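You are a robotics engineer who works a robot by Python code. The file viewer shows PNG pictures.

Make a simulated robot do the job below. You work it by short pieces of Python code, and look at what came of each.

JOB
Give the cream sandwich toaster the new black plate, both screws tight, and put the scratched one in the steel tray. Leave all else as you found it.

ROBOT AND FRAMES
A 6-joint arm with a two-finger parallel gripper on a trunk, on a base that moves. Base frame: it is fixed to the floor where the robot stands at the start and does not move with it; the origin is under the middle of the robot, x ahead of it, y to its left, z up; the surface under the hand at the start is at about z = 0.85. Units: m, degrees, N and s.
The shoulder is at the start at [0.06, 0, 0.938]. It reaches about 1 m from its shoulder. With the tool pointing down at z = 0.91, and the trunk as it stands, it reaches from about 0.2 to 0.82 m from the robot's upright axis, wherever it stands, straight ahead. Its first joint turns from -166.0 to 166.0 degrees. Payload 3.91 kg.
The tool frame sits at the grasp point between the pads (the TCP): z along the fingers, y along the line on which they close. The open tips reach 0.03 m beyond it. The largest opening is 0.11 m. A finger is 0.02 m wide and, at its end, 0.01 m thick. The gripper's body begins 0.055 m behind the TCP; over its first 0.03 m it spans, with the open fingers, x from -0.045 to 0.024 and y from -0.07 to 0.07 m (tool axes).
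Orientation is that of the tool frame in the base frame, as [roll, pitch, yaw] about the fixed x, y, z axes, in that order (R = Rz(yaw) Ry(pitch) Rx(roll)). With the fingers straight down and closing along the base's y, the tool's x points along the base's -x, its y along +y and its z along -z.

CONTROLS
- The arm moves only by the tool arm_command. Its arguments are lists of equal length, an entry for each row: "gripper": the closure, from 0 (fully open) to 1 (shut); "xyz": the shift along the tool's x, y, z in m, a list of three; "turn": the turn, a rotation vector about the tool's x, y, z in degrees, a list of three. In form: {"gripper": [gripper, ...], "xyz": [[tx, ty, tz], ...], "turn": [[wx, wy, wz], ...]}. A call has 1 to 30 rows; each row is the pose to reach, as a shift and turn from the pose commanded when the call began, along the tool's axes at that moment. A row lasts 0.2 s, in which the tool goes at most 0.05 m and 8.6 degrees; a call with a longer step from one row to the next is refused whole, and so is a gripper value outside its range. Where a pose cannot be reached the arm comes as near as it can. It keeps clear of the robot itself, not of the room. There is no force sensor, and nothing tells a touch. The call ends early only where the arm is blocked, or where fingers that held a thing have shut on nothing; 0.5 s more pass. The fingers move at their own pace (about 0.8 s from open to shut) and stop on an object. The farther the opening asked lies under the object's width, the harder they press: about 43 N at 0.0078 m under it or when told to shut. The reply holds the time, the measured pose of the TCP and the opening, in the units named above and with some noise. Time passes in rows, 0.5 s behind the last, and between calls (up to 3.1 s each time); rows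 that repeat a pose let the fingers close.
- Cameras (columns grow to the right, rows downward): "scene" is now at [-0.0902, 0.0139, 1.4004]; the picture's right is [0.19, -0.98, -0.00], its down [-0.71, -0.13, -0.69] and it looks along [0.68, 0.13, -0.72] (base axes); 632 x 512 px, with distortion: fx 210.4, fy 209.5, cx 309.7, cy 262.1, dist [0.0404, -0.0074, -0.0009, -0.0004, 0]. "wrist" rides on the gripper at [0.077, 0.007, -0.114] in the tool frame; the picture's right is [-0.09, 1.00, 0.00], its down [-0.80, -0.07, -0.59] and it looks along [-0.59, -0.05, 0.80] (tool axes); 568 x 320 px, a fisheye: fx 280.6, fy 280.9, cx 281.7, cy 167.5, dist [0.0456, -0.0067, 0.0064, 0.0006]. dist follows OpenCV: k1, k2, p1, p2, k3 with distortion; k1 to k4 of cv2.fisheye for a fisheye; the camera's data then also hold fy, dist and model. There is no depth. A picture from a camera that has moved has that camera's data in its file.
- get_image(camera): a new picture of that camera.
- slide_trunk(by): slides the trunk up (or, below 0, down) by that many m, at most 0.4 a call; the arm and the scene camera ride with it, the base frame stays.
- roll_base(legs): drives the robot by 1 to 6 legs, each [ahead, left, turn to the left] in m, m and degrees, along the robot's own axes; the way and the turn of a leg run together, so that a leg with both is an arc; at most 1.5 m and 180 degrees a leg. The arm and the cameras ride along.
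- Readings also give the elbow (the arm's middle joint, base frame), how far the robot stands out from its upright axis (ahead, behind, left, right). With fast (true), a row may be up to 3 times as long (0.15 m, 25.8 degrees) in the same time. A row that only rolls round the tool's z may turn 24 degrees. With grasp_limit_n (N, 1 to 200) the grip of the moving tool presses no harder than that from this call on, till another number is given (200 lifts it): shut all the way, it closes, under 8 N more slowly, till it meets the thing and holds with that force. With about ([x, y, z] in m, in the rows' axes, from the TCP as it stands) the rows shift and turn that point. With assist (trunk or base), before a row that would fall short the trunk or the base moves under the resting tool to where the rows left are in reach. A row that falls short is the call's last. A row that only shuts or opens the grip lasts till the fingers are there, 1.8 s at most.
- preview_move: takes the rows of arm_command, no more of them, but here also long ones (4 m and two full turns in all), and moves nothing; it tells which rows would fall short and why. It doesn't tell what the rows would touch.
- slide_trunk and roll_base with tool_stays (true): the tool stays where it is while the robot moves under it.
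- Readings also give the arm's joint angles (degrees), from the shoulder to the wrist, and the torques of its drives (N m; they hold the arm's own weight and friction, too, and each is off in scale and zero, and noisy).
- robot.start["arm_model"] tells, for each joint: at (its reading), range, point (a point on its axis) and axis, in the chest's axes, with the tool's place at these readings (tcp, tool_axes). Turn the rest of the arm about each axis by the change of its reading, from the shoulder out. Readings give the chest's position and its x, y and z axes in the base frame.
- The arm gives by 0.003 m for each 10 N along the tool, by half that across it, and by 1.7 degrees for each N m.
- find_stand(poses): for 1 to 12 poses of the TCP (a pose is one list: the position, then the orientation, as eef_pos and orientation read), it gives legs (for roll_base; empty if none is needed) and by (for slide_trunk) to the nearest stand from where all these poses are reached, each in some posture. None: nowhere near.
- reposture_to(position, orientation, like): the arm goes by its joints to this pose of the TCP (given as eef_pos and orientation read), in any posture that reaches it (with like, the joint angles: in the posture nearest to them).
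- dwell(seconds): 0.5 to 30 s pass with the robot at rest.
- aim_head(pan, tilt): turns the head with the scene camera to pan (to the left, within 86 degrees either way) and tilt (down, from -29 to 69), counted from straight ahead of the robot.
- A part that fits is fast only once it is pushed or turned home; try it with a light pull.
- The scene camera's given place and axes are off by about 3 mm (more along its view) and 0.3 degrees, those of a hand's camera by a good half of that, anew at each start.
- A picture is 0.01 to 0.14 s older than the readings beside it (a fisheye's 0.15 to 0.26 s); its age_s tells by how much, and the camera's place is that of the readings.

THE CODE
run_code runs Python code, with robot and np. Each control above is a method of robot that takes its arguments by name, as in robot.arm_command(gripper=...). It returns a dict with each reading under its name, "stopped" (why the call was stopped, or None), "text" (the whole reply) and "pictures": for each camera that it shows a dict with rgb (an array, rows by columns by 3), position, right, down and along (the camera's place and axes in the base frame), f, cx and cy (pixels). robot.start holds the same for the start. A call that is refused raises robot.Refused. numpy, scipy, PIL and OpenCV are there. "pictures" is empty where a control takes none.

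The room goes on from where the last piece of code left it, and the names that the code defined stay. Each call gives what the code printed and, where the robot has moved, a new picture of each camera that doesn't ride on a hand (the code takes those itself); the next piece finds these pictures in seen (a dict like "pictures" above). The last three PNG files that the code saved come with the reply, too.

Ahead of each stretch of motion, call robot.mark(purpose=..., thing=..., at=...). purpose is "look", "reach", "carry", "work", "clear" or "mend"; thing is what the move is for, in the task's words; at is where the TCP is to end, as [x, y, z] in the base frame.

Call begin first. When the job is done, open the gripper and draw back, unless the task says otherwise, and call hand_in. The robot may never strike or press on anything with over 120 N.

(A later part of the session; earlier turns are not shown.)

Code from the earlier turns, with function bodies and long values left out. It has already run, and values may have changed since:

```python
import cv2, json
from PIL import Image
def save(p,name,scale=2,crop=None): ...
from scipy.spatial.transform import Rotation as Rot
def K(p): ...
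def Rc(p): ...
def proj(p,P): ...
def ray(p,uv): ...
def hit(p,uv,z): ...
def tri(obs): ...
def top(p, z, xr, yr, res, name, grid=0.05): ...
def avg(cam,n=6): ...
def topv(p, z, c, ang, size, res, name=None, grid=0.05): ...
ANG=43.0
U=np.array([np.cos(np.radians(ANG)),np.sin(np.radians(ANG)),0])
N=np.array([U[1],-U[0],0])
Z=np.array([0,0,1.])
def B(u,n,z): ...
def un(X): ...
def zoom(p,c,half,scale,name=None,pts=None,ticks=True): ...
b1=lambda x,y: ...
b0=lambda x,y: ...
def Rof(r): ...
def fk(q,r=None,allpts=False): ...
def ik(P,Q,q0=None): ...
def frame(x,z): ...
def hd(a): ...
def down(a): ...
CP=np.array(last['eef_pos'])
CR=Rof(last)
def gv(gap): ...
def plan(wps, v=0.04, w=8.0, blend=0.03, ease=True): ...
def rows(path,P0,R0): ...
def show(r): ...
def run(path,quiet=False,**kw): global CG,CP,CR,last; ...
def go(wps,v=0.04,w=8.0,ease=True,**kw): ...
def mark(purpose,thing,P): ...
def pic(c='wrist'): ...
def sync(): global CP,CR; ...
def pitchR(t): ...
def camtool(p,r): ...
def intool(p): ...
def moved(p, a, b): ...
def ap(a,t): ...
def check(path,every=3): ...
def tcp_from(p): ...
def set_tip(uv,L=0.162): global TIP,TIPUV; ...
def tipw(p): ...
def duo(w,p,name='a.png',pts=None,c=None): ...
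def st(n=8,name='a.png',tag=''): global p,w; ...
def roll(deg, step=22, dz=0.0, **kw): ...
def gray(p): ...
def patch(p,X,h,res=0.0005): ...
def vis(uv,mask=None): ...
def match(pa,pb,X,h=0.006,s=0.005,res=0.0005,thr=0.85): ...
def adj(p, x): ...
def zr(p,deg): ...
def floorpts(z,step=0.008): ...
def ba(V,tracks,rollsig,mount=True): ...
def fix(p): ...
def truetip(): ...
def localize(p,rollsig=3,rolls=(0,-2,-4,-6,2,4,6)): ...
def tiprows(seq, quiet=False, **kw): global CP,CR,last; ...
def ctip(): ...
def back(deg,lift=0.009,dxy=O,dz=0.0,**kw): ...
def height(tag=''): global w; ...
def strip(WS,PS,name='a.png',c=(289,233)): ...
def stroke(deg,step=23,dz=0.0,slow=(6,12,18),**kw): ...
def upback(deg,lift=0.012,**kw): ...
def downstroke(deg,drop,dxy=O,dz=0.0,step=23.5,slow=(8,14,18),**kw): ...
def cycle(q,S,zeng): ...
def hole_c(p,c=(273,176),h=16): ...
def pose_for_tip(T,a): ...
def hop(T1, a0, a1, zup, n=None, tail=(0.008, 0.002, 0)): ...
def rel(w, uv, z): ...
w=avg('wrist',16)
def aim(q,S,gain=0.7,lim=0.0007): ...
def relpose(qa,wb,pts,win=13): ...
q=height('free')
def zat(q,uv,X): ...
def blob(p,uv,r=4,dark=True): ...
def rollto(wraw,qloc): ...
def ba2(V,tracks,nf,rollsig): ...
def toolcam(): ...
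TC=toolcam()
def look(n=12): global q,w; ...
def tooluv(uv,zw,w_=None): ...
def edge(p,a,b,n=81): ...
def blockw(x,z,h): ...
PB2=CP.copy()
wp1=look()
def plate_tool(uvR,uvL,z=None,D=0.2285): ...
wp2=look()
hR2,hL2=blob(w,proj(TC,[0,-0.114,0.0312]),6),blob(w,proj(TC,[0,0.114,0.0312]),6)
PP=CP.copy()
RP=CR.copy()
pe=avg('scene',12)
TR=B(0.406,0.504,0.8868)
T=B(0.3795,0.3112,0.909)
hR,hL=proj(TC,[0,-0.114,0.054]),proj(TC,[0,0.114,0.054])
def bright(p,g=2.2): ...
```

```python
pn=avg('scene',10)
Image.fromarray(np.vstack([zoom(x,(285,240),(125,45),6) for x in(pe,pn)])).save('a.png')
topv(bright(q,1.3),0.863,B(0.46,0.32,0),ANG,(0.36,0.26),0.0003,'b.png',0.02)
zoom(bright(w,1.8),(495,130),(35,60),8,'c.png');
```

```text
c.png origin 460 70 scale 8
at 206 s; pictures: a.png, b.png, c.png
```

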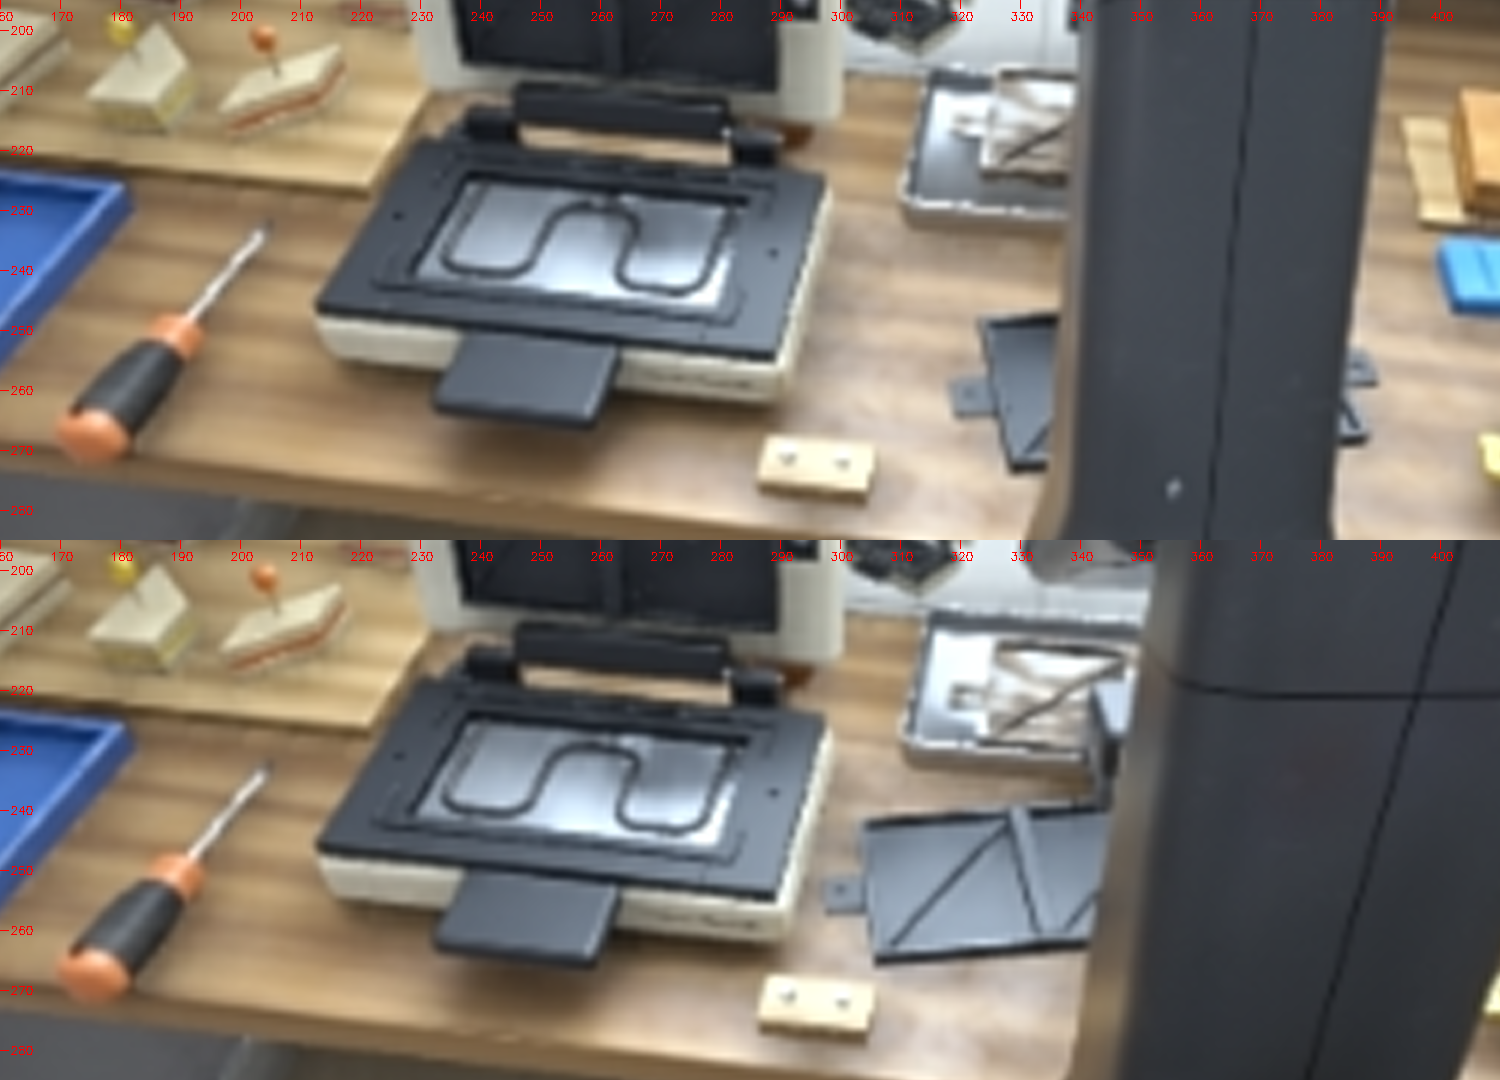

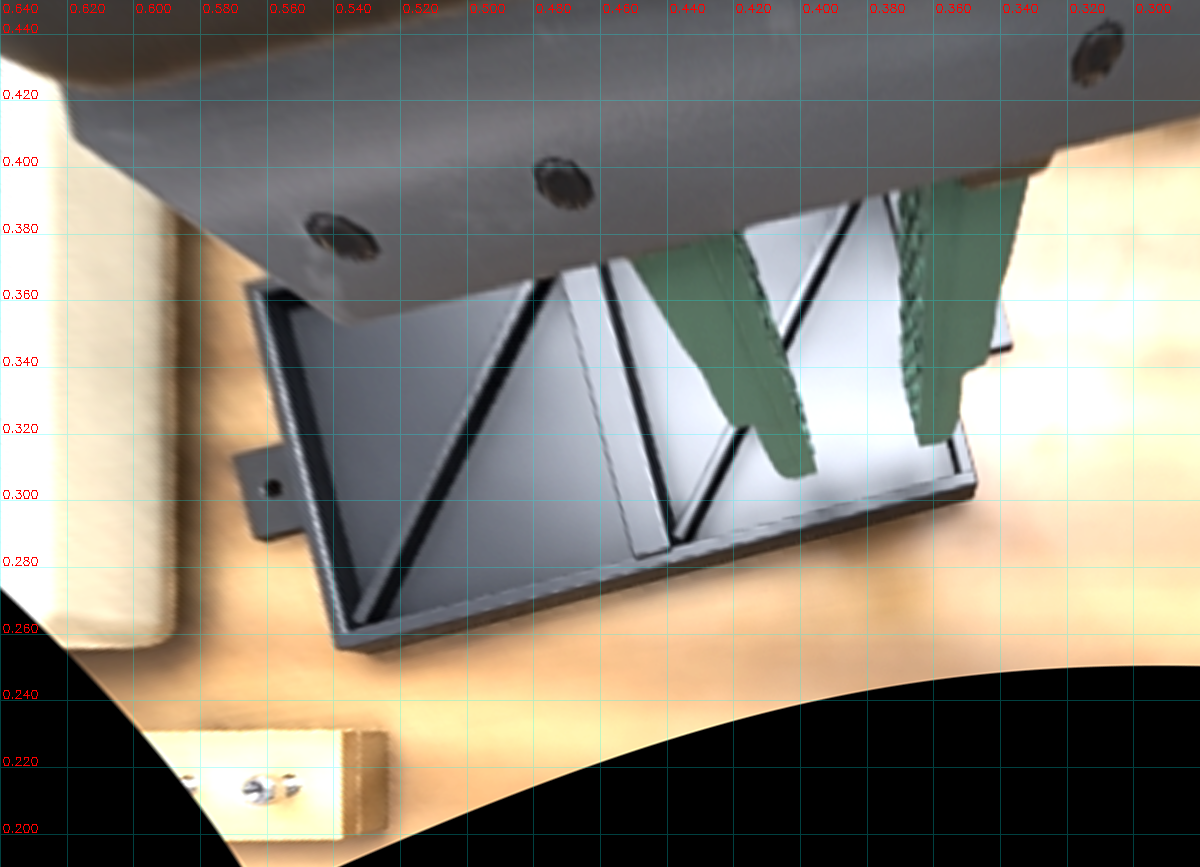

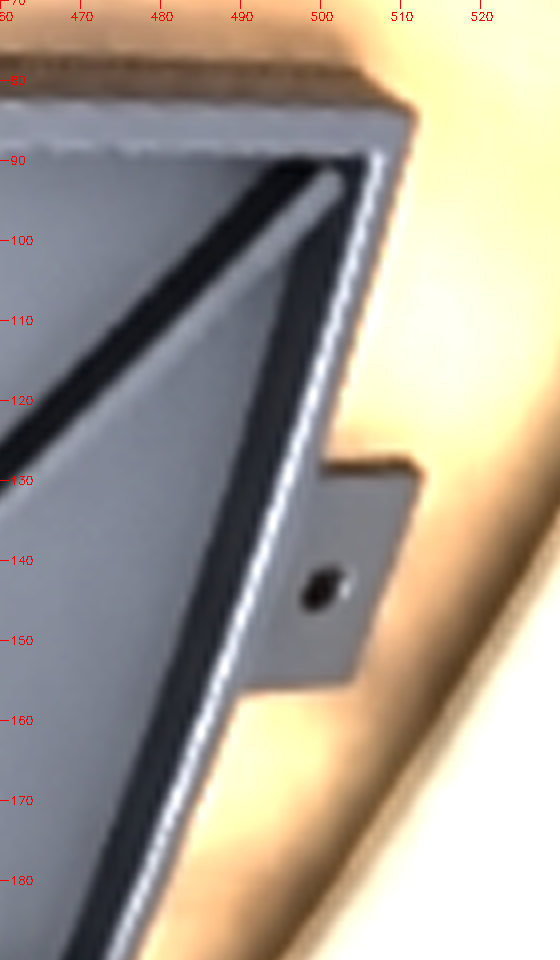

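```python
T=B(0.4572,0.3350,0.903)
mark('reach','new black plate',T)
go([(T+B(-0.004,-0.001,0.004),None,None),(T,None,None)],v=[0.03,0.004])
wn2=look();save(w,'a.png')
hR,hL=proj(TC,[0,-0.114,0.048]),proj(TC,[0,0.114,0.048])
Image.fromarray(np.hstack([zoom(bright(w,1.8),h,22,15) for h in(hR,hL)])).save('b.png')
```

```text
t 208.1 pos [0.4563 0.3353 0.9031] err mm [-0.9  0.3  0.1] rot err [ 0.   0.  -0.2] gap 0.0266 
   q [-32.4, 23.5, 0.0, 100.8, 0.0, 55.5, 5.1] tq [0.1, -14.52, 0.31, -4.79, -0.73, 0.06, -0.08]  
tcp [0.457  0.3359 0.9029] act-cmd [-0.2  0.9 -0.1] rot [-0.05 -0.01 -0.29]
at 208 s; pictures: scene, a.png, b.png
```

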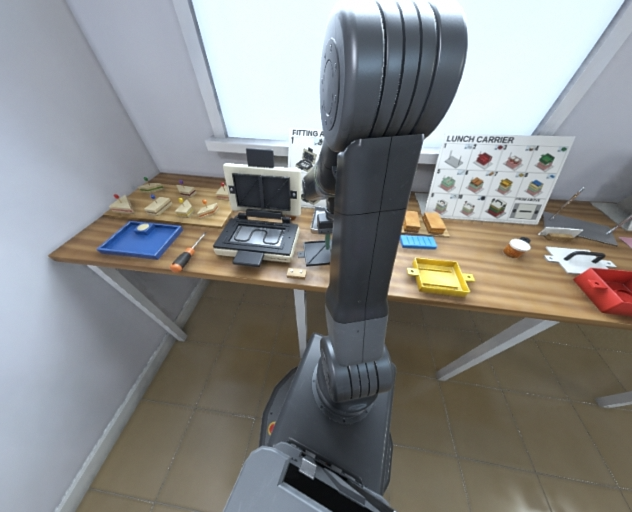

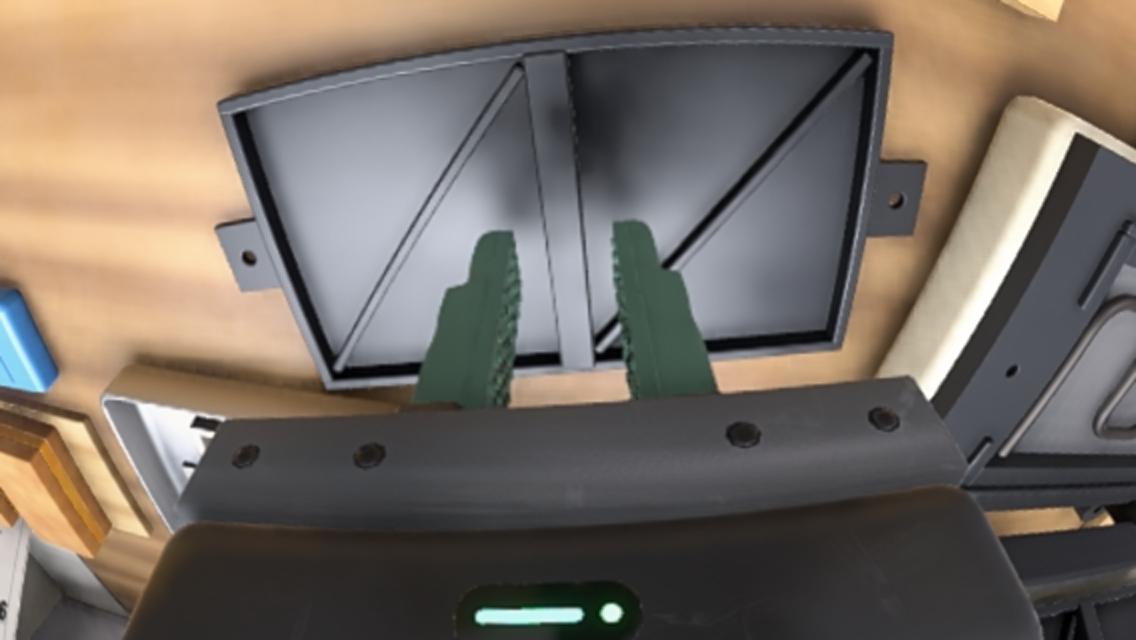

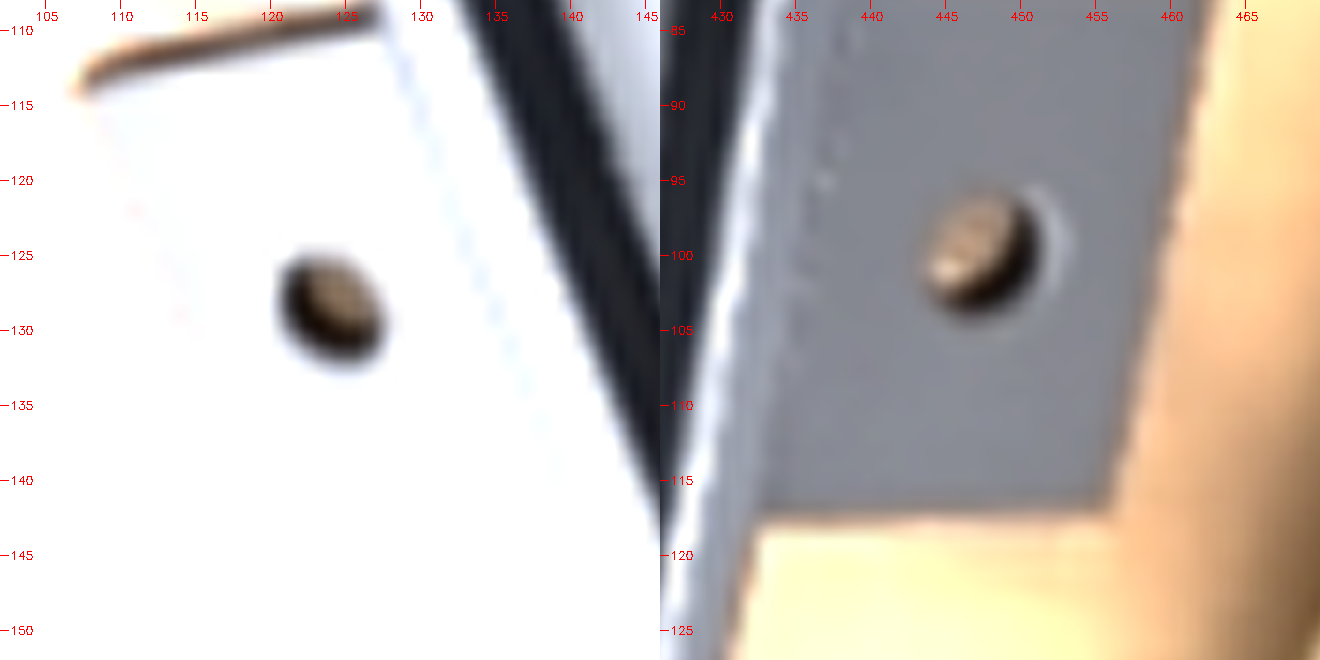

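```python
c,yaw=plate_tool((124.2,128.8),(447.4,100.2))
T=CP+CR@[c[0]+0.0004,c[1]+0.0001,c[2]-0.0312];Rg=CR@Rot.from_rotvec([0,0,np.radians(yaw-0.2)]).as_matrix();print(un(T))
assert 0.883<T[2]<0.888
mark('reach','new black plate',T)
go([(T,Rg,None)],v=0.008)
run([(CP,CR,1.0)])
wn3=look();save(w,'a.png')
Image.fromarray(np.vstack([np.hstack([zoom(x,h,(26,22),11,pts=h) for h in(hR2,hL2)]) for x in(wp2,bright(w,1.4))])).save('b.png')
```

```text
plate centre in tool [ 1.66 -0.34 49.66] yaw (cw) -0.63
[0.4565 0.3331 0.8845]
t 209.3 pos [0.4565 0.3328 0.8842] err mm [-0.  -0.3 -0.3] rot err [-0.05 -0.19  0.07] gap 0.0266 
   q [-32.5, 25.1, 0.0, 102.3, 0.0, 52.5, 4.2] tq [-0.71, -15.63, 0.33, -4.14, -0.79, -0.12, 0.0]  
t 210.3 pos [0.455  0.3326 0.8837] err mm [-1.4 -0.5 -0.8] rot err [-0.05 -0.19  0.07] gap 0.0118 
   q [-32.4, 25.1, 0.0, 102.4, -0.1, 52.4, 4.1] tq [0.08, -15.36, 0.28, -4.41, -0.61, -0.02, -0.14]  
tcp [0.4561 0.334  0.8834] act-cmd [-0.3  0.9 -1.2] rot [-0.05  0.02  0.01]
at 210 s; pictures: scene, a.png, b.png
```

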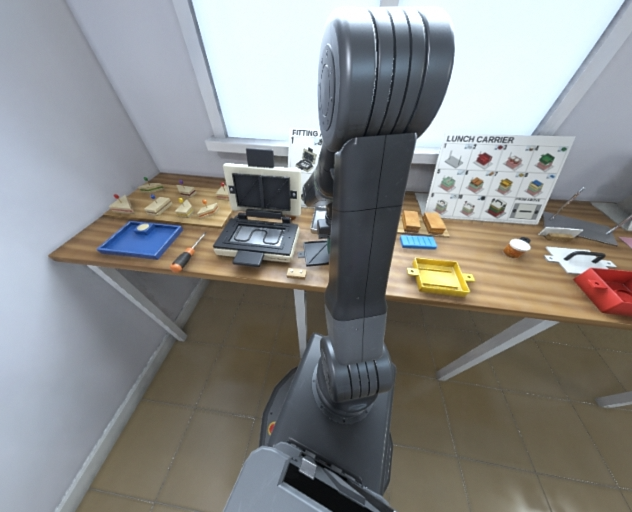

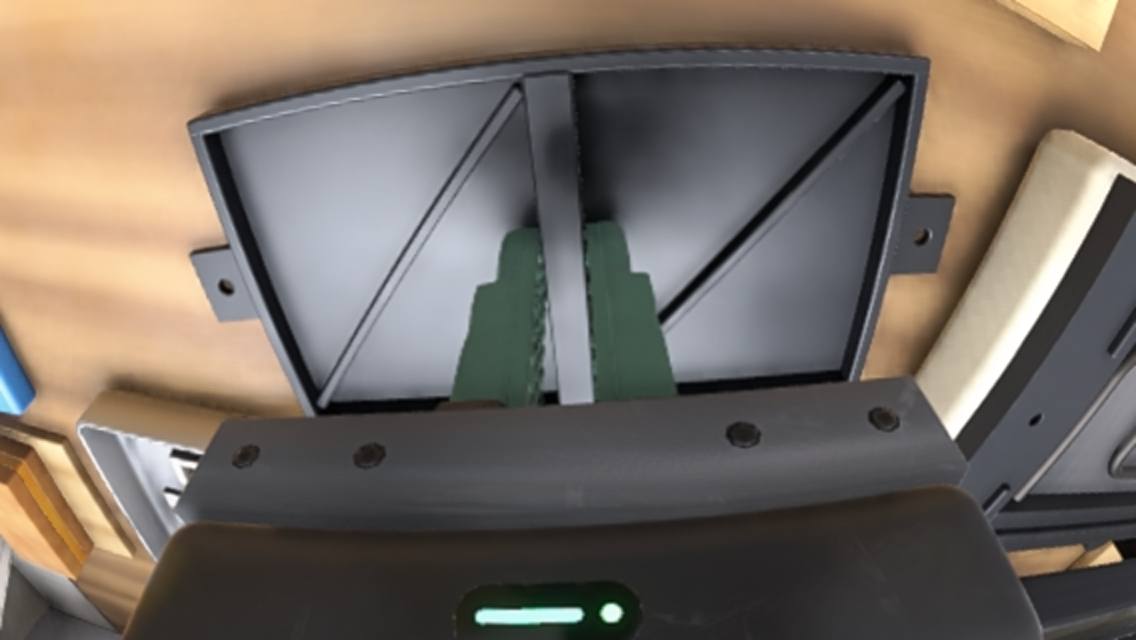

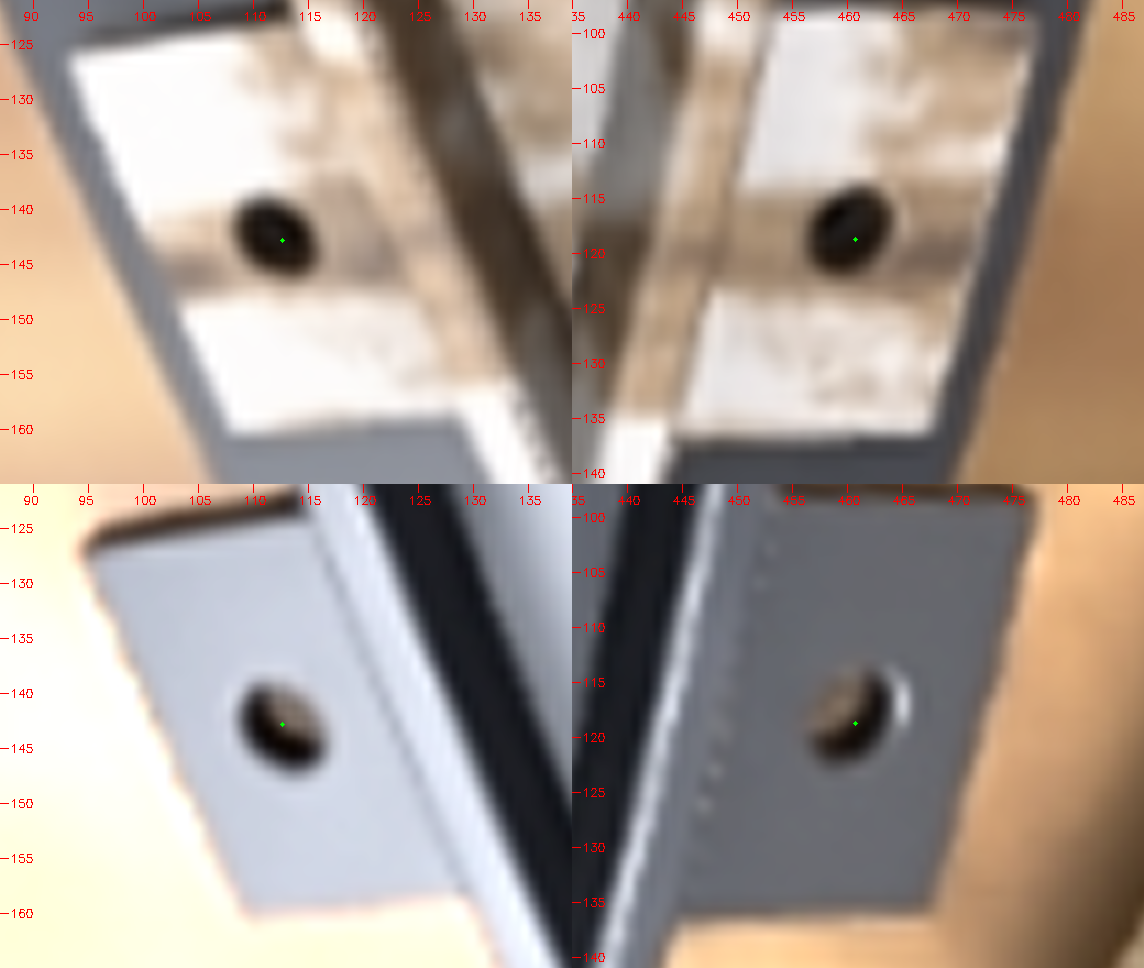

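```python
c_old,y_old=plate_tool((112.0,142.5),(460.1,117.9));c_new,y_new=plate_tool((112.7,143.1),(460.2,118.4))
PN=PP+RP@((c_old-c_new)*[1,1,0]);RN=RP@Rot.from_rotvec([0,0,np.radians(y_old-y_new)]).as_matrix()
mark('carry','new black plate to the toaster',PN)
go([(CP+0.06*Z,None,None),(CP+0.075*Z+0.02*U,None,None),(PN+0.028*Z-0.01*U,RN,None),(PN+0.012*Z,None,None),(PN+0.008*Z,None,None)],v=[0.022,0.03,0.035,0.012,0.003])
wn4=look();save(w,'a.png')
Image.fromarray(np.vstack([topv(bright(fix(x),1.5),0.8995,B(0.7243,0.33,0),ANG,(0.32,0.19),0.0003,None,0.02) for x in(wp2,wn4)])).save('b.png')
```

```text
plate centre in tool [-0.19 -0.28 30.58] yaw (cw) 0.39
plate centre in tool [-0.7  -0.02 30.7 ] yaw (cw) 0.35
t 214.3 pos [0.7226 0.3323 0.9432] err mm [-2.4 -2.   1.1] rot err [0.2  0.2  0.16] gap 0.0118 
   q [-60.9, 33.2, 0.0, 77.9, 0.3, 68.7, 46.5] tq [-0.06, -22.14, 0.23, -6.8, -1.02, -0.12, -0.08]  
tcp [0.7256 0.3332 0.9436] act-cmd [ 0.6 -1.   1.5] rot [0.13 0.22 0.12]
at 214 s; pictures: scene, a.png, b.png
```

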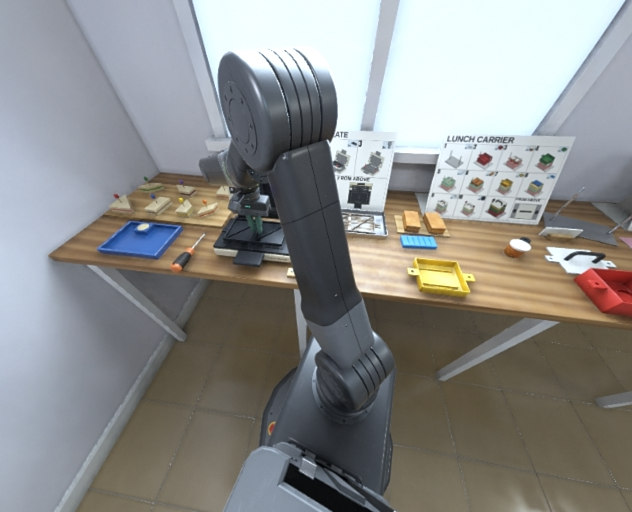

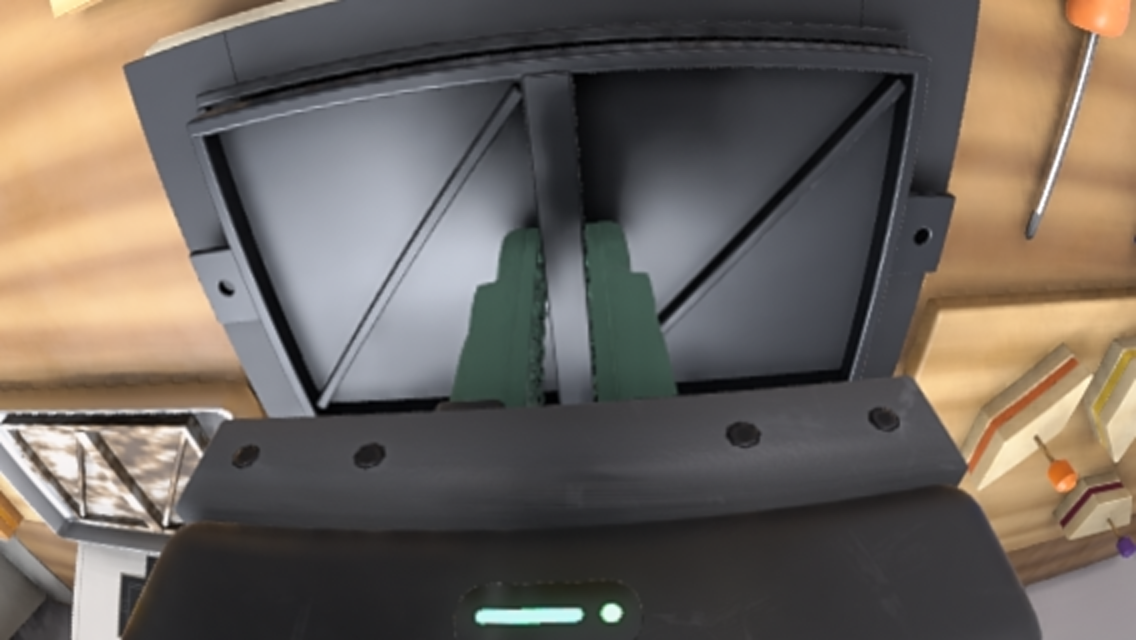

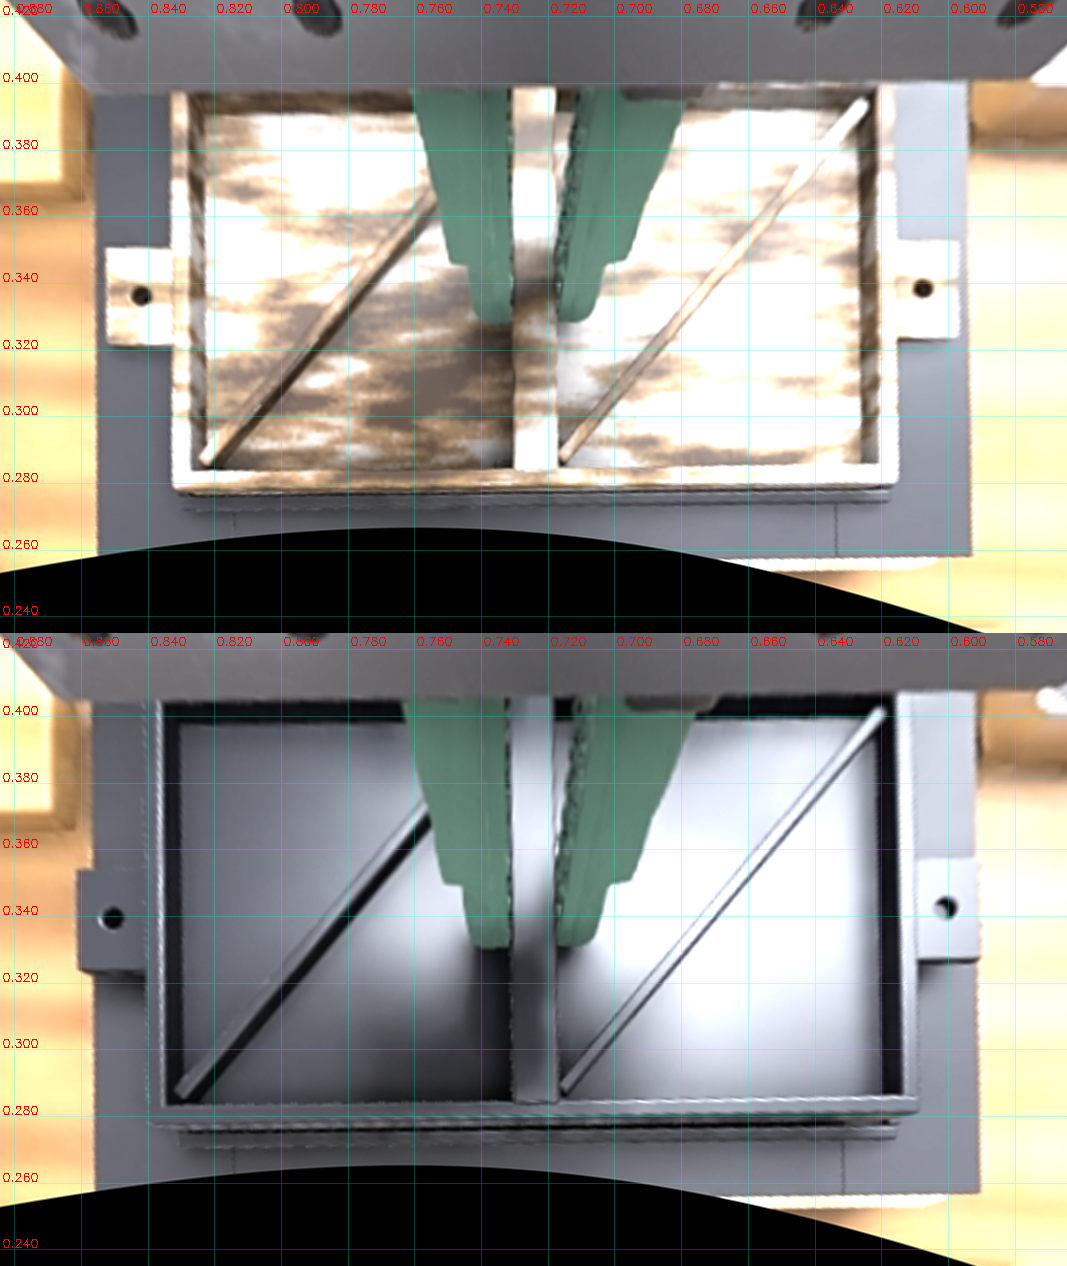

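```python
def cedge(p,a,b,n=81):
    t=np.linspace(0,1,n);a=np.array(a,float);b=np.array(b,float);nrm=np.array([-(b-a)[1],(b-a)[0]])/np.linalg.norm(b-a)
    pts=a+t[:,None,None]*(b-a)+np.linspace(-1.5,1.5,7)[None,:,None]*nrm
    v=cv2.remap(p['rgb'][...,0].astype(np.float32),pts[...,0].astype(np.float32),pts[...,1].astype(np.float32),cv2.INTER_CUBIC).mean(1)
    g=np.abs(np.gradient(v));g=np.clip(g-0.5*g.max(),0,None);return a+(b-a)*(g@t)/g.sum()
def toaster(x,W=None,z=0.8995):
    qq=fix(x);E=lambda A,Bb:cedge(x,proj(qq,A),proj(qq,Bb))
    ns=(0.27,0.28,0.29,0.30,0.31);
    l=[E(B(0.851,n,z),B(0.860,n,z)) for n in ns];r=[E(B(0.588,n,z),B(0.597,n,z)) for n in ns+(0.365,0.37)];f=[E(B(u,0.254,z),B(u,0.262,z)) for u in(0.6,0.61,0.62,0.63,0.64,0.65)]
    def m(z): return [np.stack([hit(qq,e,z)@U,hit(qq,e,z)@N],1) for e in(l,r,f)]
    L_,R_,F_=m(z);w0=L_[:,0].mean()-R_[:5,0].mean()
    if W: z=qq['position'][2]-(qq['position'][2]-z)*W/w0;L_,R_,F_=m(z)
    return dict(z=z,W=L_[:,0].mean()-R_[:5,0].mean(),u=(L_[:,0].mean()+R_[:5,0].mean())/2,f=F_[:,1].mean(),yaw=np.degrees(np.polyfit(R_[:,1],R_[:,0],1)[0]),q=qq)
t0=toaster(wp2);t1=toaster(wn4,t0['W']);t2=toaster(wp1,t0['W'])
def holes(t,a_,b_):
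    P,R=tcp_from(dict(t['q']));c,y=plate_tool(a_,b_)
    M=Rc(t['q']).T@Rc(TC);X=[t['q']['position']+M@(hit(TC,h,c[2])-TC['position']) for h in(a_,b_)]
    return np.round(1000*np.array([[x@U-t['u'],x@N-t['f'],x[2]-t['z']] for x in X]),2)
Image.fromarray(np.hstack([zoom(bright(wn4,1.6),h,(20,20),16,pts=h) for h in((112.7,143.1),(460.2,118.4))])).save('b.png')
for t,a_,b_ in((t2,(127.7,127.8),(443.5,102.0)),(t0,(112.0,142.5),(460.1,117.9)),(t1,(112.7,143.6),(460.6,118.2))):
    print({k:round(v,5) for k,v in t.items() if k!='q'});print(holes(t,a_,b_))
```

```text
{'z': np.float64(0.89995), 'W': np.float64(0.26254), 'u': np.float64(0.72202), 'f': np.float64(0.25715), 'yaw': np.float64(0.71374)}
plate centre in tool [-0.92 -0.32 54.23] yaw (cw) -0.2
[[-113.81   78.77    3.61]
 [ 114.68   76.47    4.06]]
{'z': 0.8995, 'W': np.float64(0.26254), 'u': np.float64(0.72433), 'f': np.float64(0.25732), 'yaw': np.float64(0.60856)}
plate centre in tool [-0.19 -0.28 30.58] yaw (cw) 0.39
[[-113.8    79.04    3.64]
 [ 114.69   76.86    3.8 ]]
{'z': np.float64(0.90148), 'W': np.float64(0.26254), 'u': np.float64(0.72353), 'f': np.float64(0.25636), 'yaw': np.float64(0.76861)}
plate centre in tool [-0.66  0.05 30.41] yaw (cw) 0.22
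[[-111.97   78.93   11.28]
 [ 116.51   76.01   12.15]]
at 214 s; pictures: b.png
```

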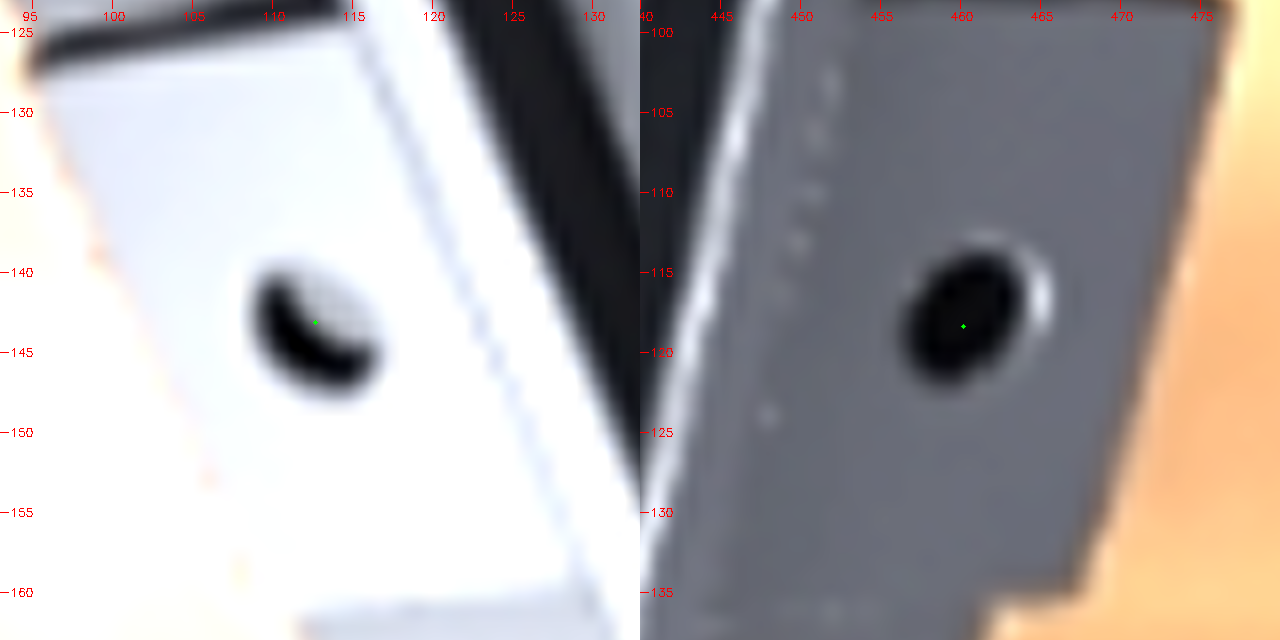

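```python
d=B(-0.0018,0.0003,0);P0=CP.copy()
run([(P0+d-z*Z,CR,1.0) for z in(0.001,0.0025,0.0045,0.0065,0.008,0.0088)])
wn5=look();save(w,'a.png');t1=toaster(wn5,t0['W'])
Image.fromarray(np.hstack([zoom(bright(w,1.6),h,(20,20),16,pts=h) for h in((112.7,143.4),(460.3,118.0))])).save('b.png')
print({k:round(v,5) for k,v in t1.items() if k!='q'});print(holes(t1,(112.7,143.4),(460.3,118.0)))
print(blob(w,(112.7,143.4),5),blob(w,(460.3,118),5))
```

```text
t 215.6 pos [0.7225 0.3343 0.9351] err mm [-0.8 -0.2  1.8] rot err [-0.01 -0.7  -0.04] gap 0.0118 
   q [-61.0, 33.8, 0.0, 78.3, -0.5, 68.3, 47.0] tq [0.68, -18.58, 0.26, -3.93, -0.49, -0.14, -0.13]  
tcp [0.7225 0.3354 0.9366] act-cmd [-0.7  0.9  3.3] rot [-0.11 -0.71 -0.02]
{'z': np.float64(0.90007), 'W': np.float64(0.26254), 'u': np.float64(0.72339), 'f': np.float64(0.25714), 'yaw': np.float64(0.56982)}
plate centre in tool [-0.63 -0.06 30.63] yaw (cw) 0.22
[[-115.53   80.18    7.35]
 [ 112.94   77.8     4.51]]
[112.28478253 144.37552692] [459.72602424 117.21874729]
at 216 s; pictures: scene, a.png, b.png
```

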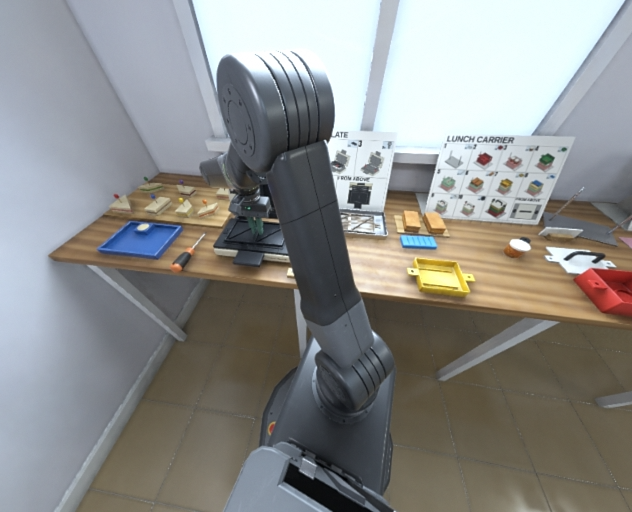

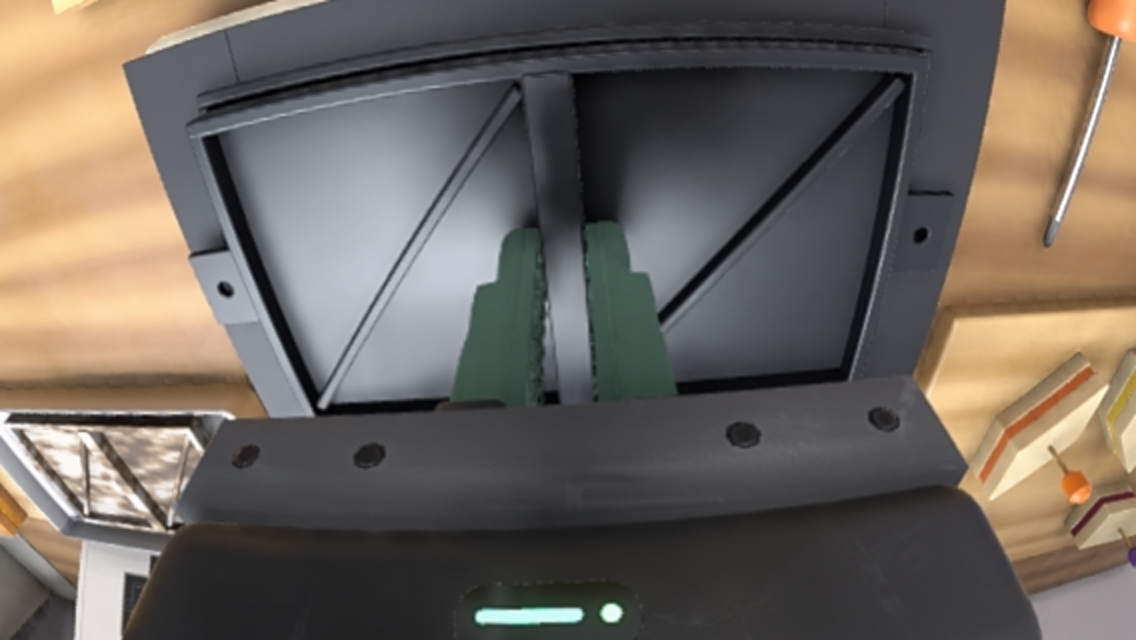

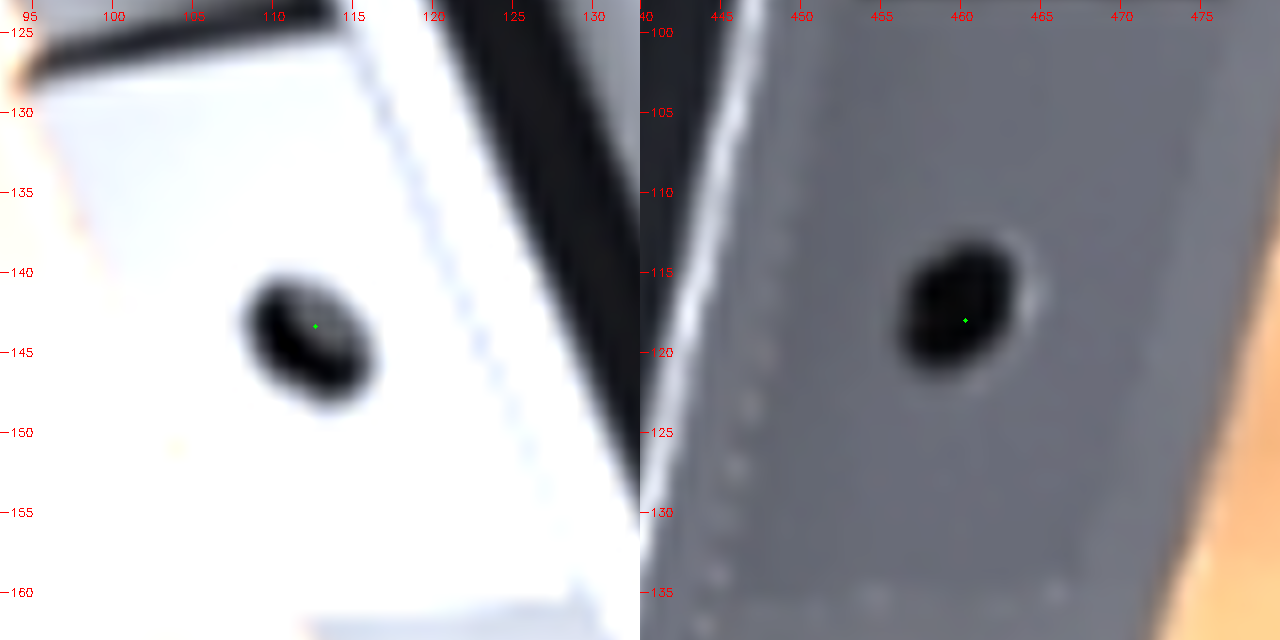

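```python
d=B(0.0013,-0.0009,0);P0=CP.copy()
mark('work','new black plate',P0+d)
run([(P0+0.3*d+0.0012*Z,CR,1.0),(P0+d+0.0012*Z,CR,1.0),(P0+d+0.0004*Z,CR,1.0),(P0+d,CR,1.0)])
def platecheck():
    x=look();save(w,'a.png');t1=toaster(x,t0['W']);a_,b_=blob(w,(112.7,143.4),5),blob(w,(460.3,118),5)
    Image.fromarray(np.hstack([zoom(bright(w,1.6),h,(20,20),16,pts=h) for h in(a_,b_)])).save('b.png')
    print({k:round(v,5) for k,v in t1.items() if k!='q'});print(holes(t1,a_,b_));return x
wn6=platecheck()
```

```text
t 216.6 pos [0.7245 0.3335 0.9339] err mm [-0.  -0.2  0.6] rot err [0.1  0.1  0.06] gap 0.0118 
   q [-61.0, 33.8, 0.0, 78.5, 0.1, 67.6, 46.8] tq [-0.42, -20.5, 0.37, -6.02, -0.88, 0.4, -0.17]  
tcp [0.7254 0.3341 0.9346] act-cmd [0.8 0.4 1.3] rot [ 0.07  0.07 -0.16]
{'z': np.float64(0.90008), 'W': np.float64(0.26254), 'u': np.float64(0.7248), 'f': np.float64(0.257), 'yaw': np.float64(0.49539)}
plate centre in tool [-0.82 -0.21 30.72] yaw (cw) 0.08
[[-113.85   79.07    3.65]
 [ 114.64   76.68    3.94]]
at 217 s; pictures: scene, a.png, b.png
```

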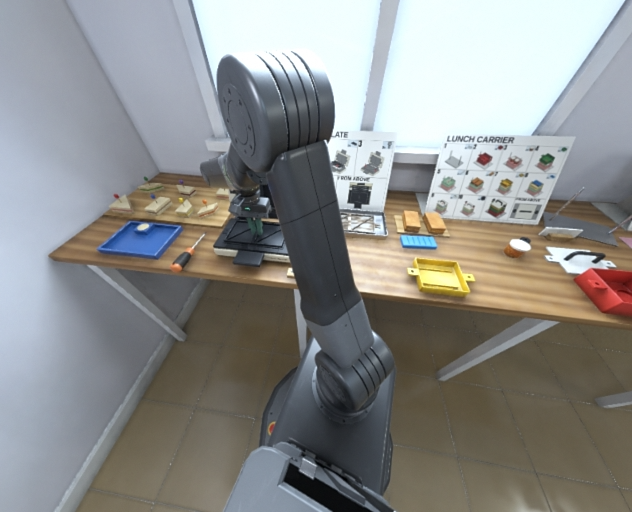

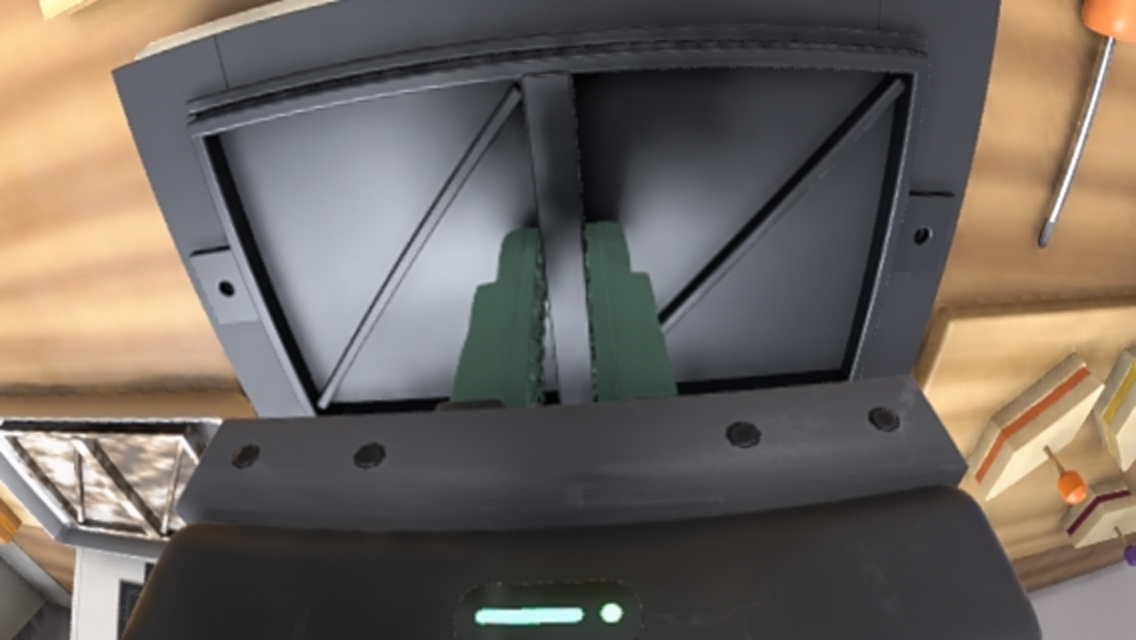

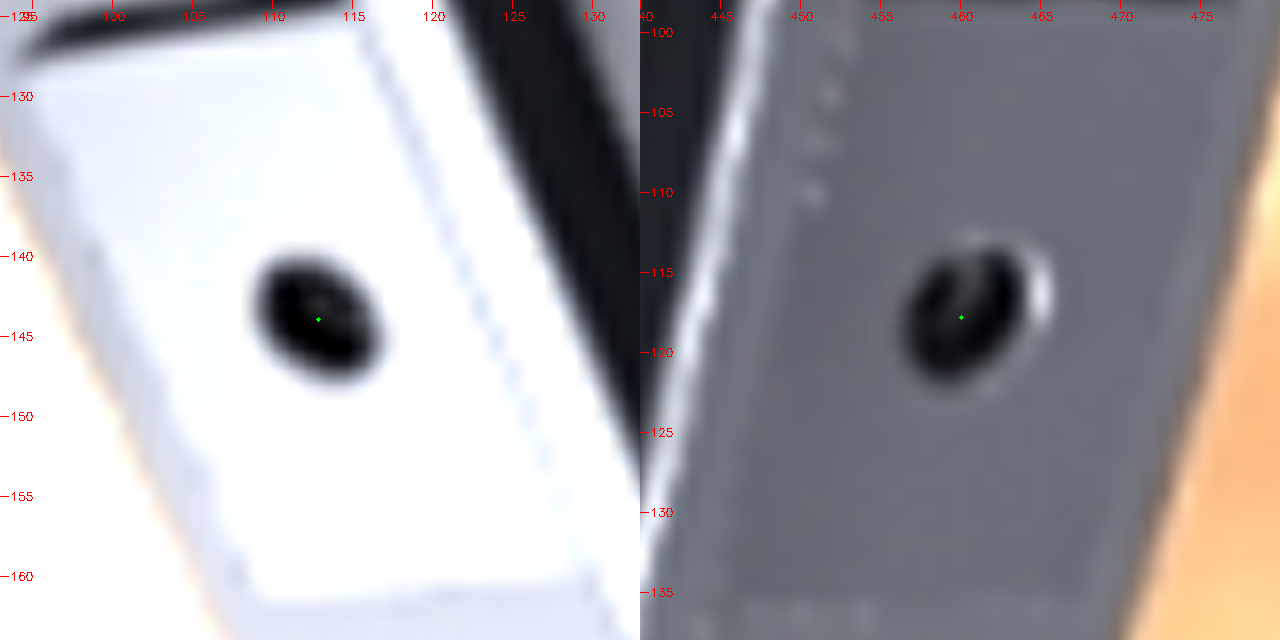

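```python
P0=CP.copy()
mark('work','new black plate',P0-0.0015*Z)
run([(P0-0.0015*Z,CR,1.0)])
mark('clear','new black plate',P0)
run([(P0+0.0005*Z,CR,gv(0.022))])
wn7=platecheck()
```

```text
t 217.0 pos [0.7244 0.3334 0.9339] err mm [-0.1 -0.3  2.1] rot err [-0.   -0.   -0.04] gap 0.0118 
   q [-61.0, 33.8, 0.0, 78.5, 0.1, 67.6, 46.8] tq [-0.07, -18.2, 0.34, -4.6, -0.42, 0.26, -0.2]  
t 217.7 pos [0.7235 0.3326 0.9333] err mm [-1.  -1.1 -0.5] rot err [ 0.1  -0.   -0.04] gap 0.0214 
   q [-61.0, 33.8, 0.0, 78.6, 0.1, 67.6, 46.9] tq [-0.14, -19.51, 0.29, -4.98, -0.77, -0.12, -0.08]  
tcp [0.725  0.3336 0.9345] act-cmd [ 0.5 -0.   0.7] rot [ 0.08  0.01 -0.22]
{'z': np.float64(0.90018), 'W': np.float64(0.26254), 'u': np.float64(0.72428), 'f': np.float64(0.25692), 'yaw': np.float64(0.62848)}
plate centre in tool [-0.74 -0.28 30.7 ] yaw (cw) 0.02
[[-113.82   78.61    3.59]
 [ 114.67   76.23    3.62]]
at 218 s; pictures: scene, a.png, b.png
```

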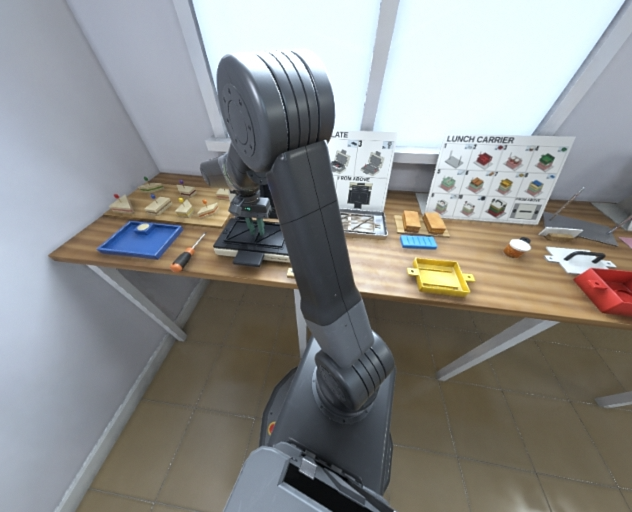

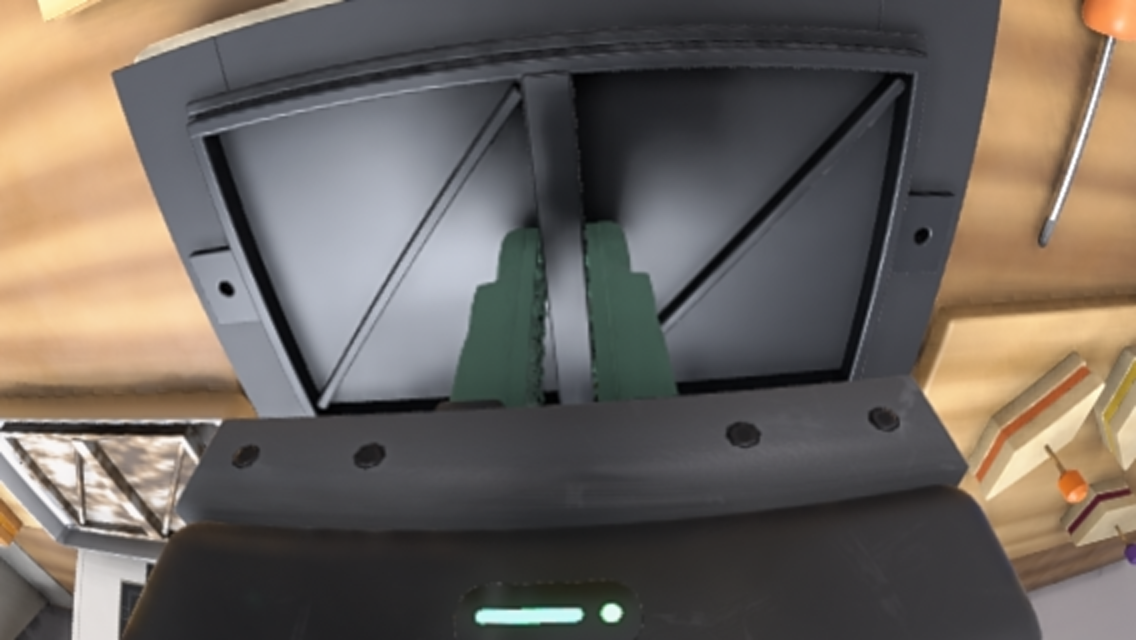

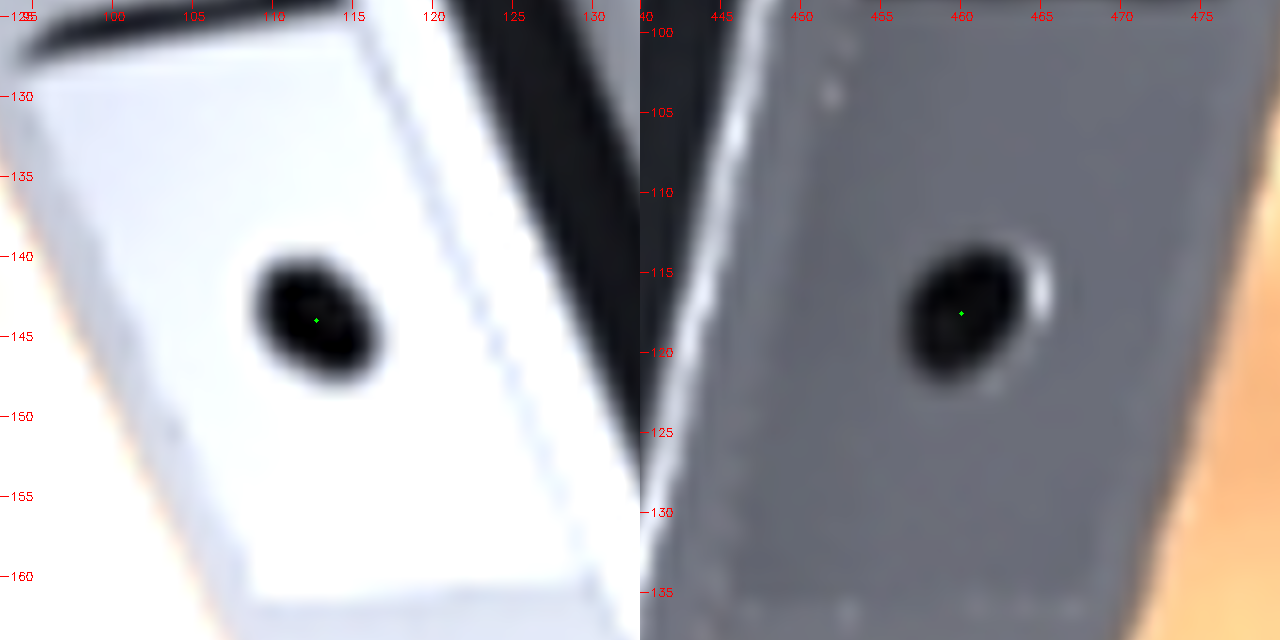

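```python
T=PB2+0.001*U+0.012*Z
mark('reach','right screw',T)
go([(CP+0.03*Z,None,None),(B(0.62,0.26,0.968),down(-128),None),(T+0.03*Z,down(-92),None),(T+0.004*Z,down(-90),None),(T,None,None)],v=[0.02,0.04,0.035,0.018,0.003],w=8.3)
wc1=look();save(w,'b.png');zoom(w,(282,122),(36,36),12,'a.png',pts=[proj(TC,[-0.002,-0.0005,0.0243+0.012])]);
```

```text
t 222.0 pos [0.5477 0.2115 0.9068] err mm [ 0.1 -0.5 -0.6] rot err [-0.1 -0.2 -0.3] gap 0.0214 
   q [-55.8, 13.1, 0.0, 113.9, -0.3, 52.9, -47.0] tq [-0.6, -10.01, 0.19, -4.35, -0.84, -0.11, 0.0]  
tcp [0.5471 0.2125 0.9074] act-cmd [-0.5  0.6 -0. ] rot [-0.28 -0.2  -0.44]
a.png origin 246 86 scale 12
at 222 s; pictures: scene, b.png, a.png
```

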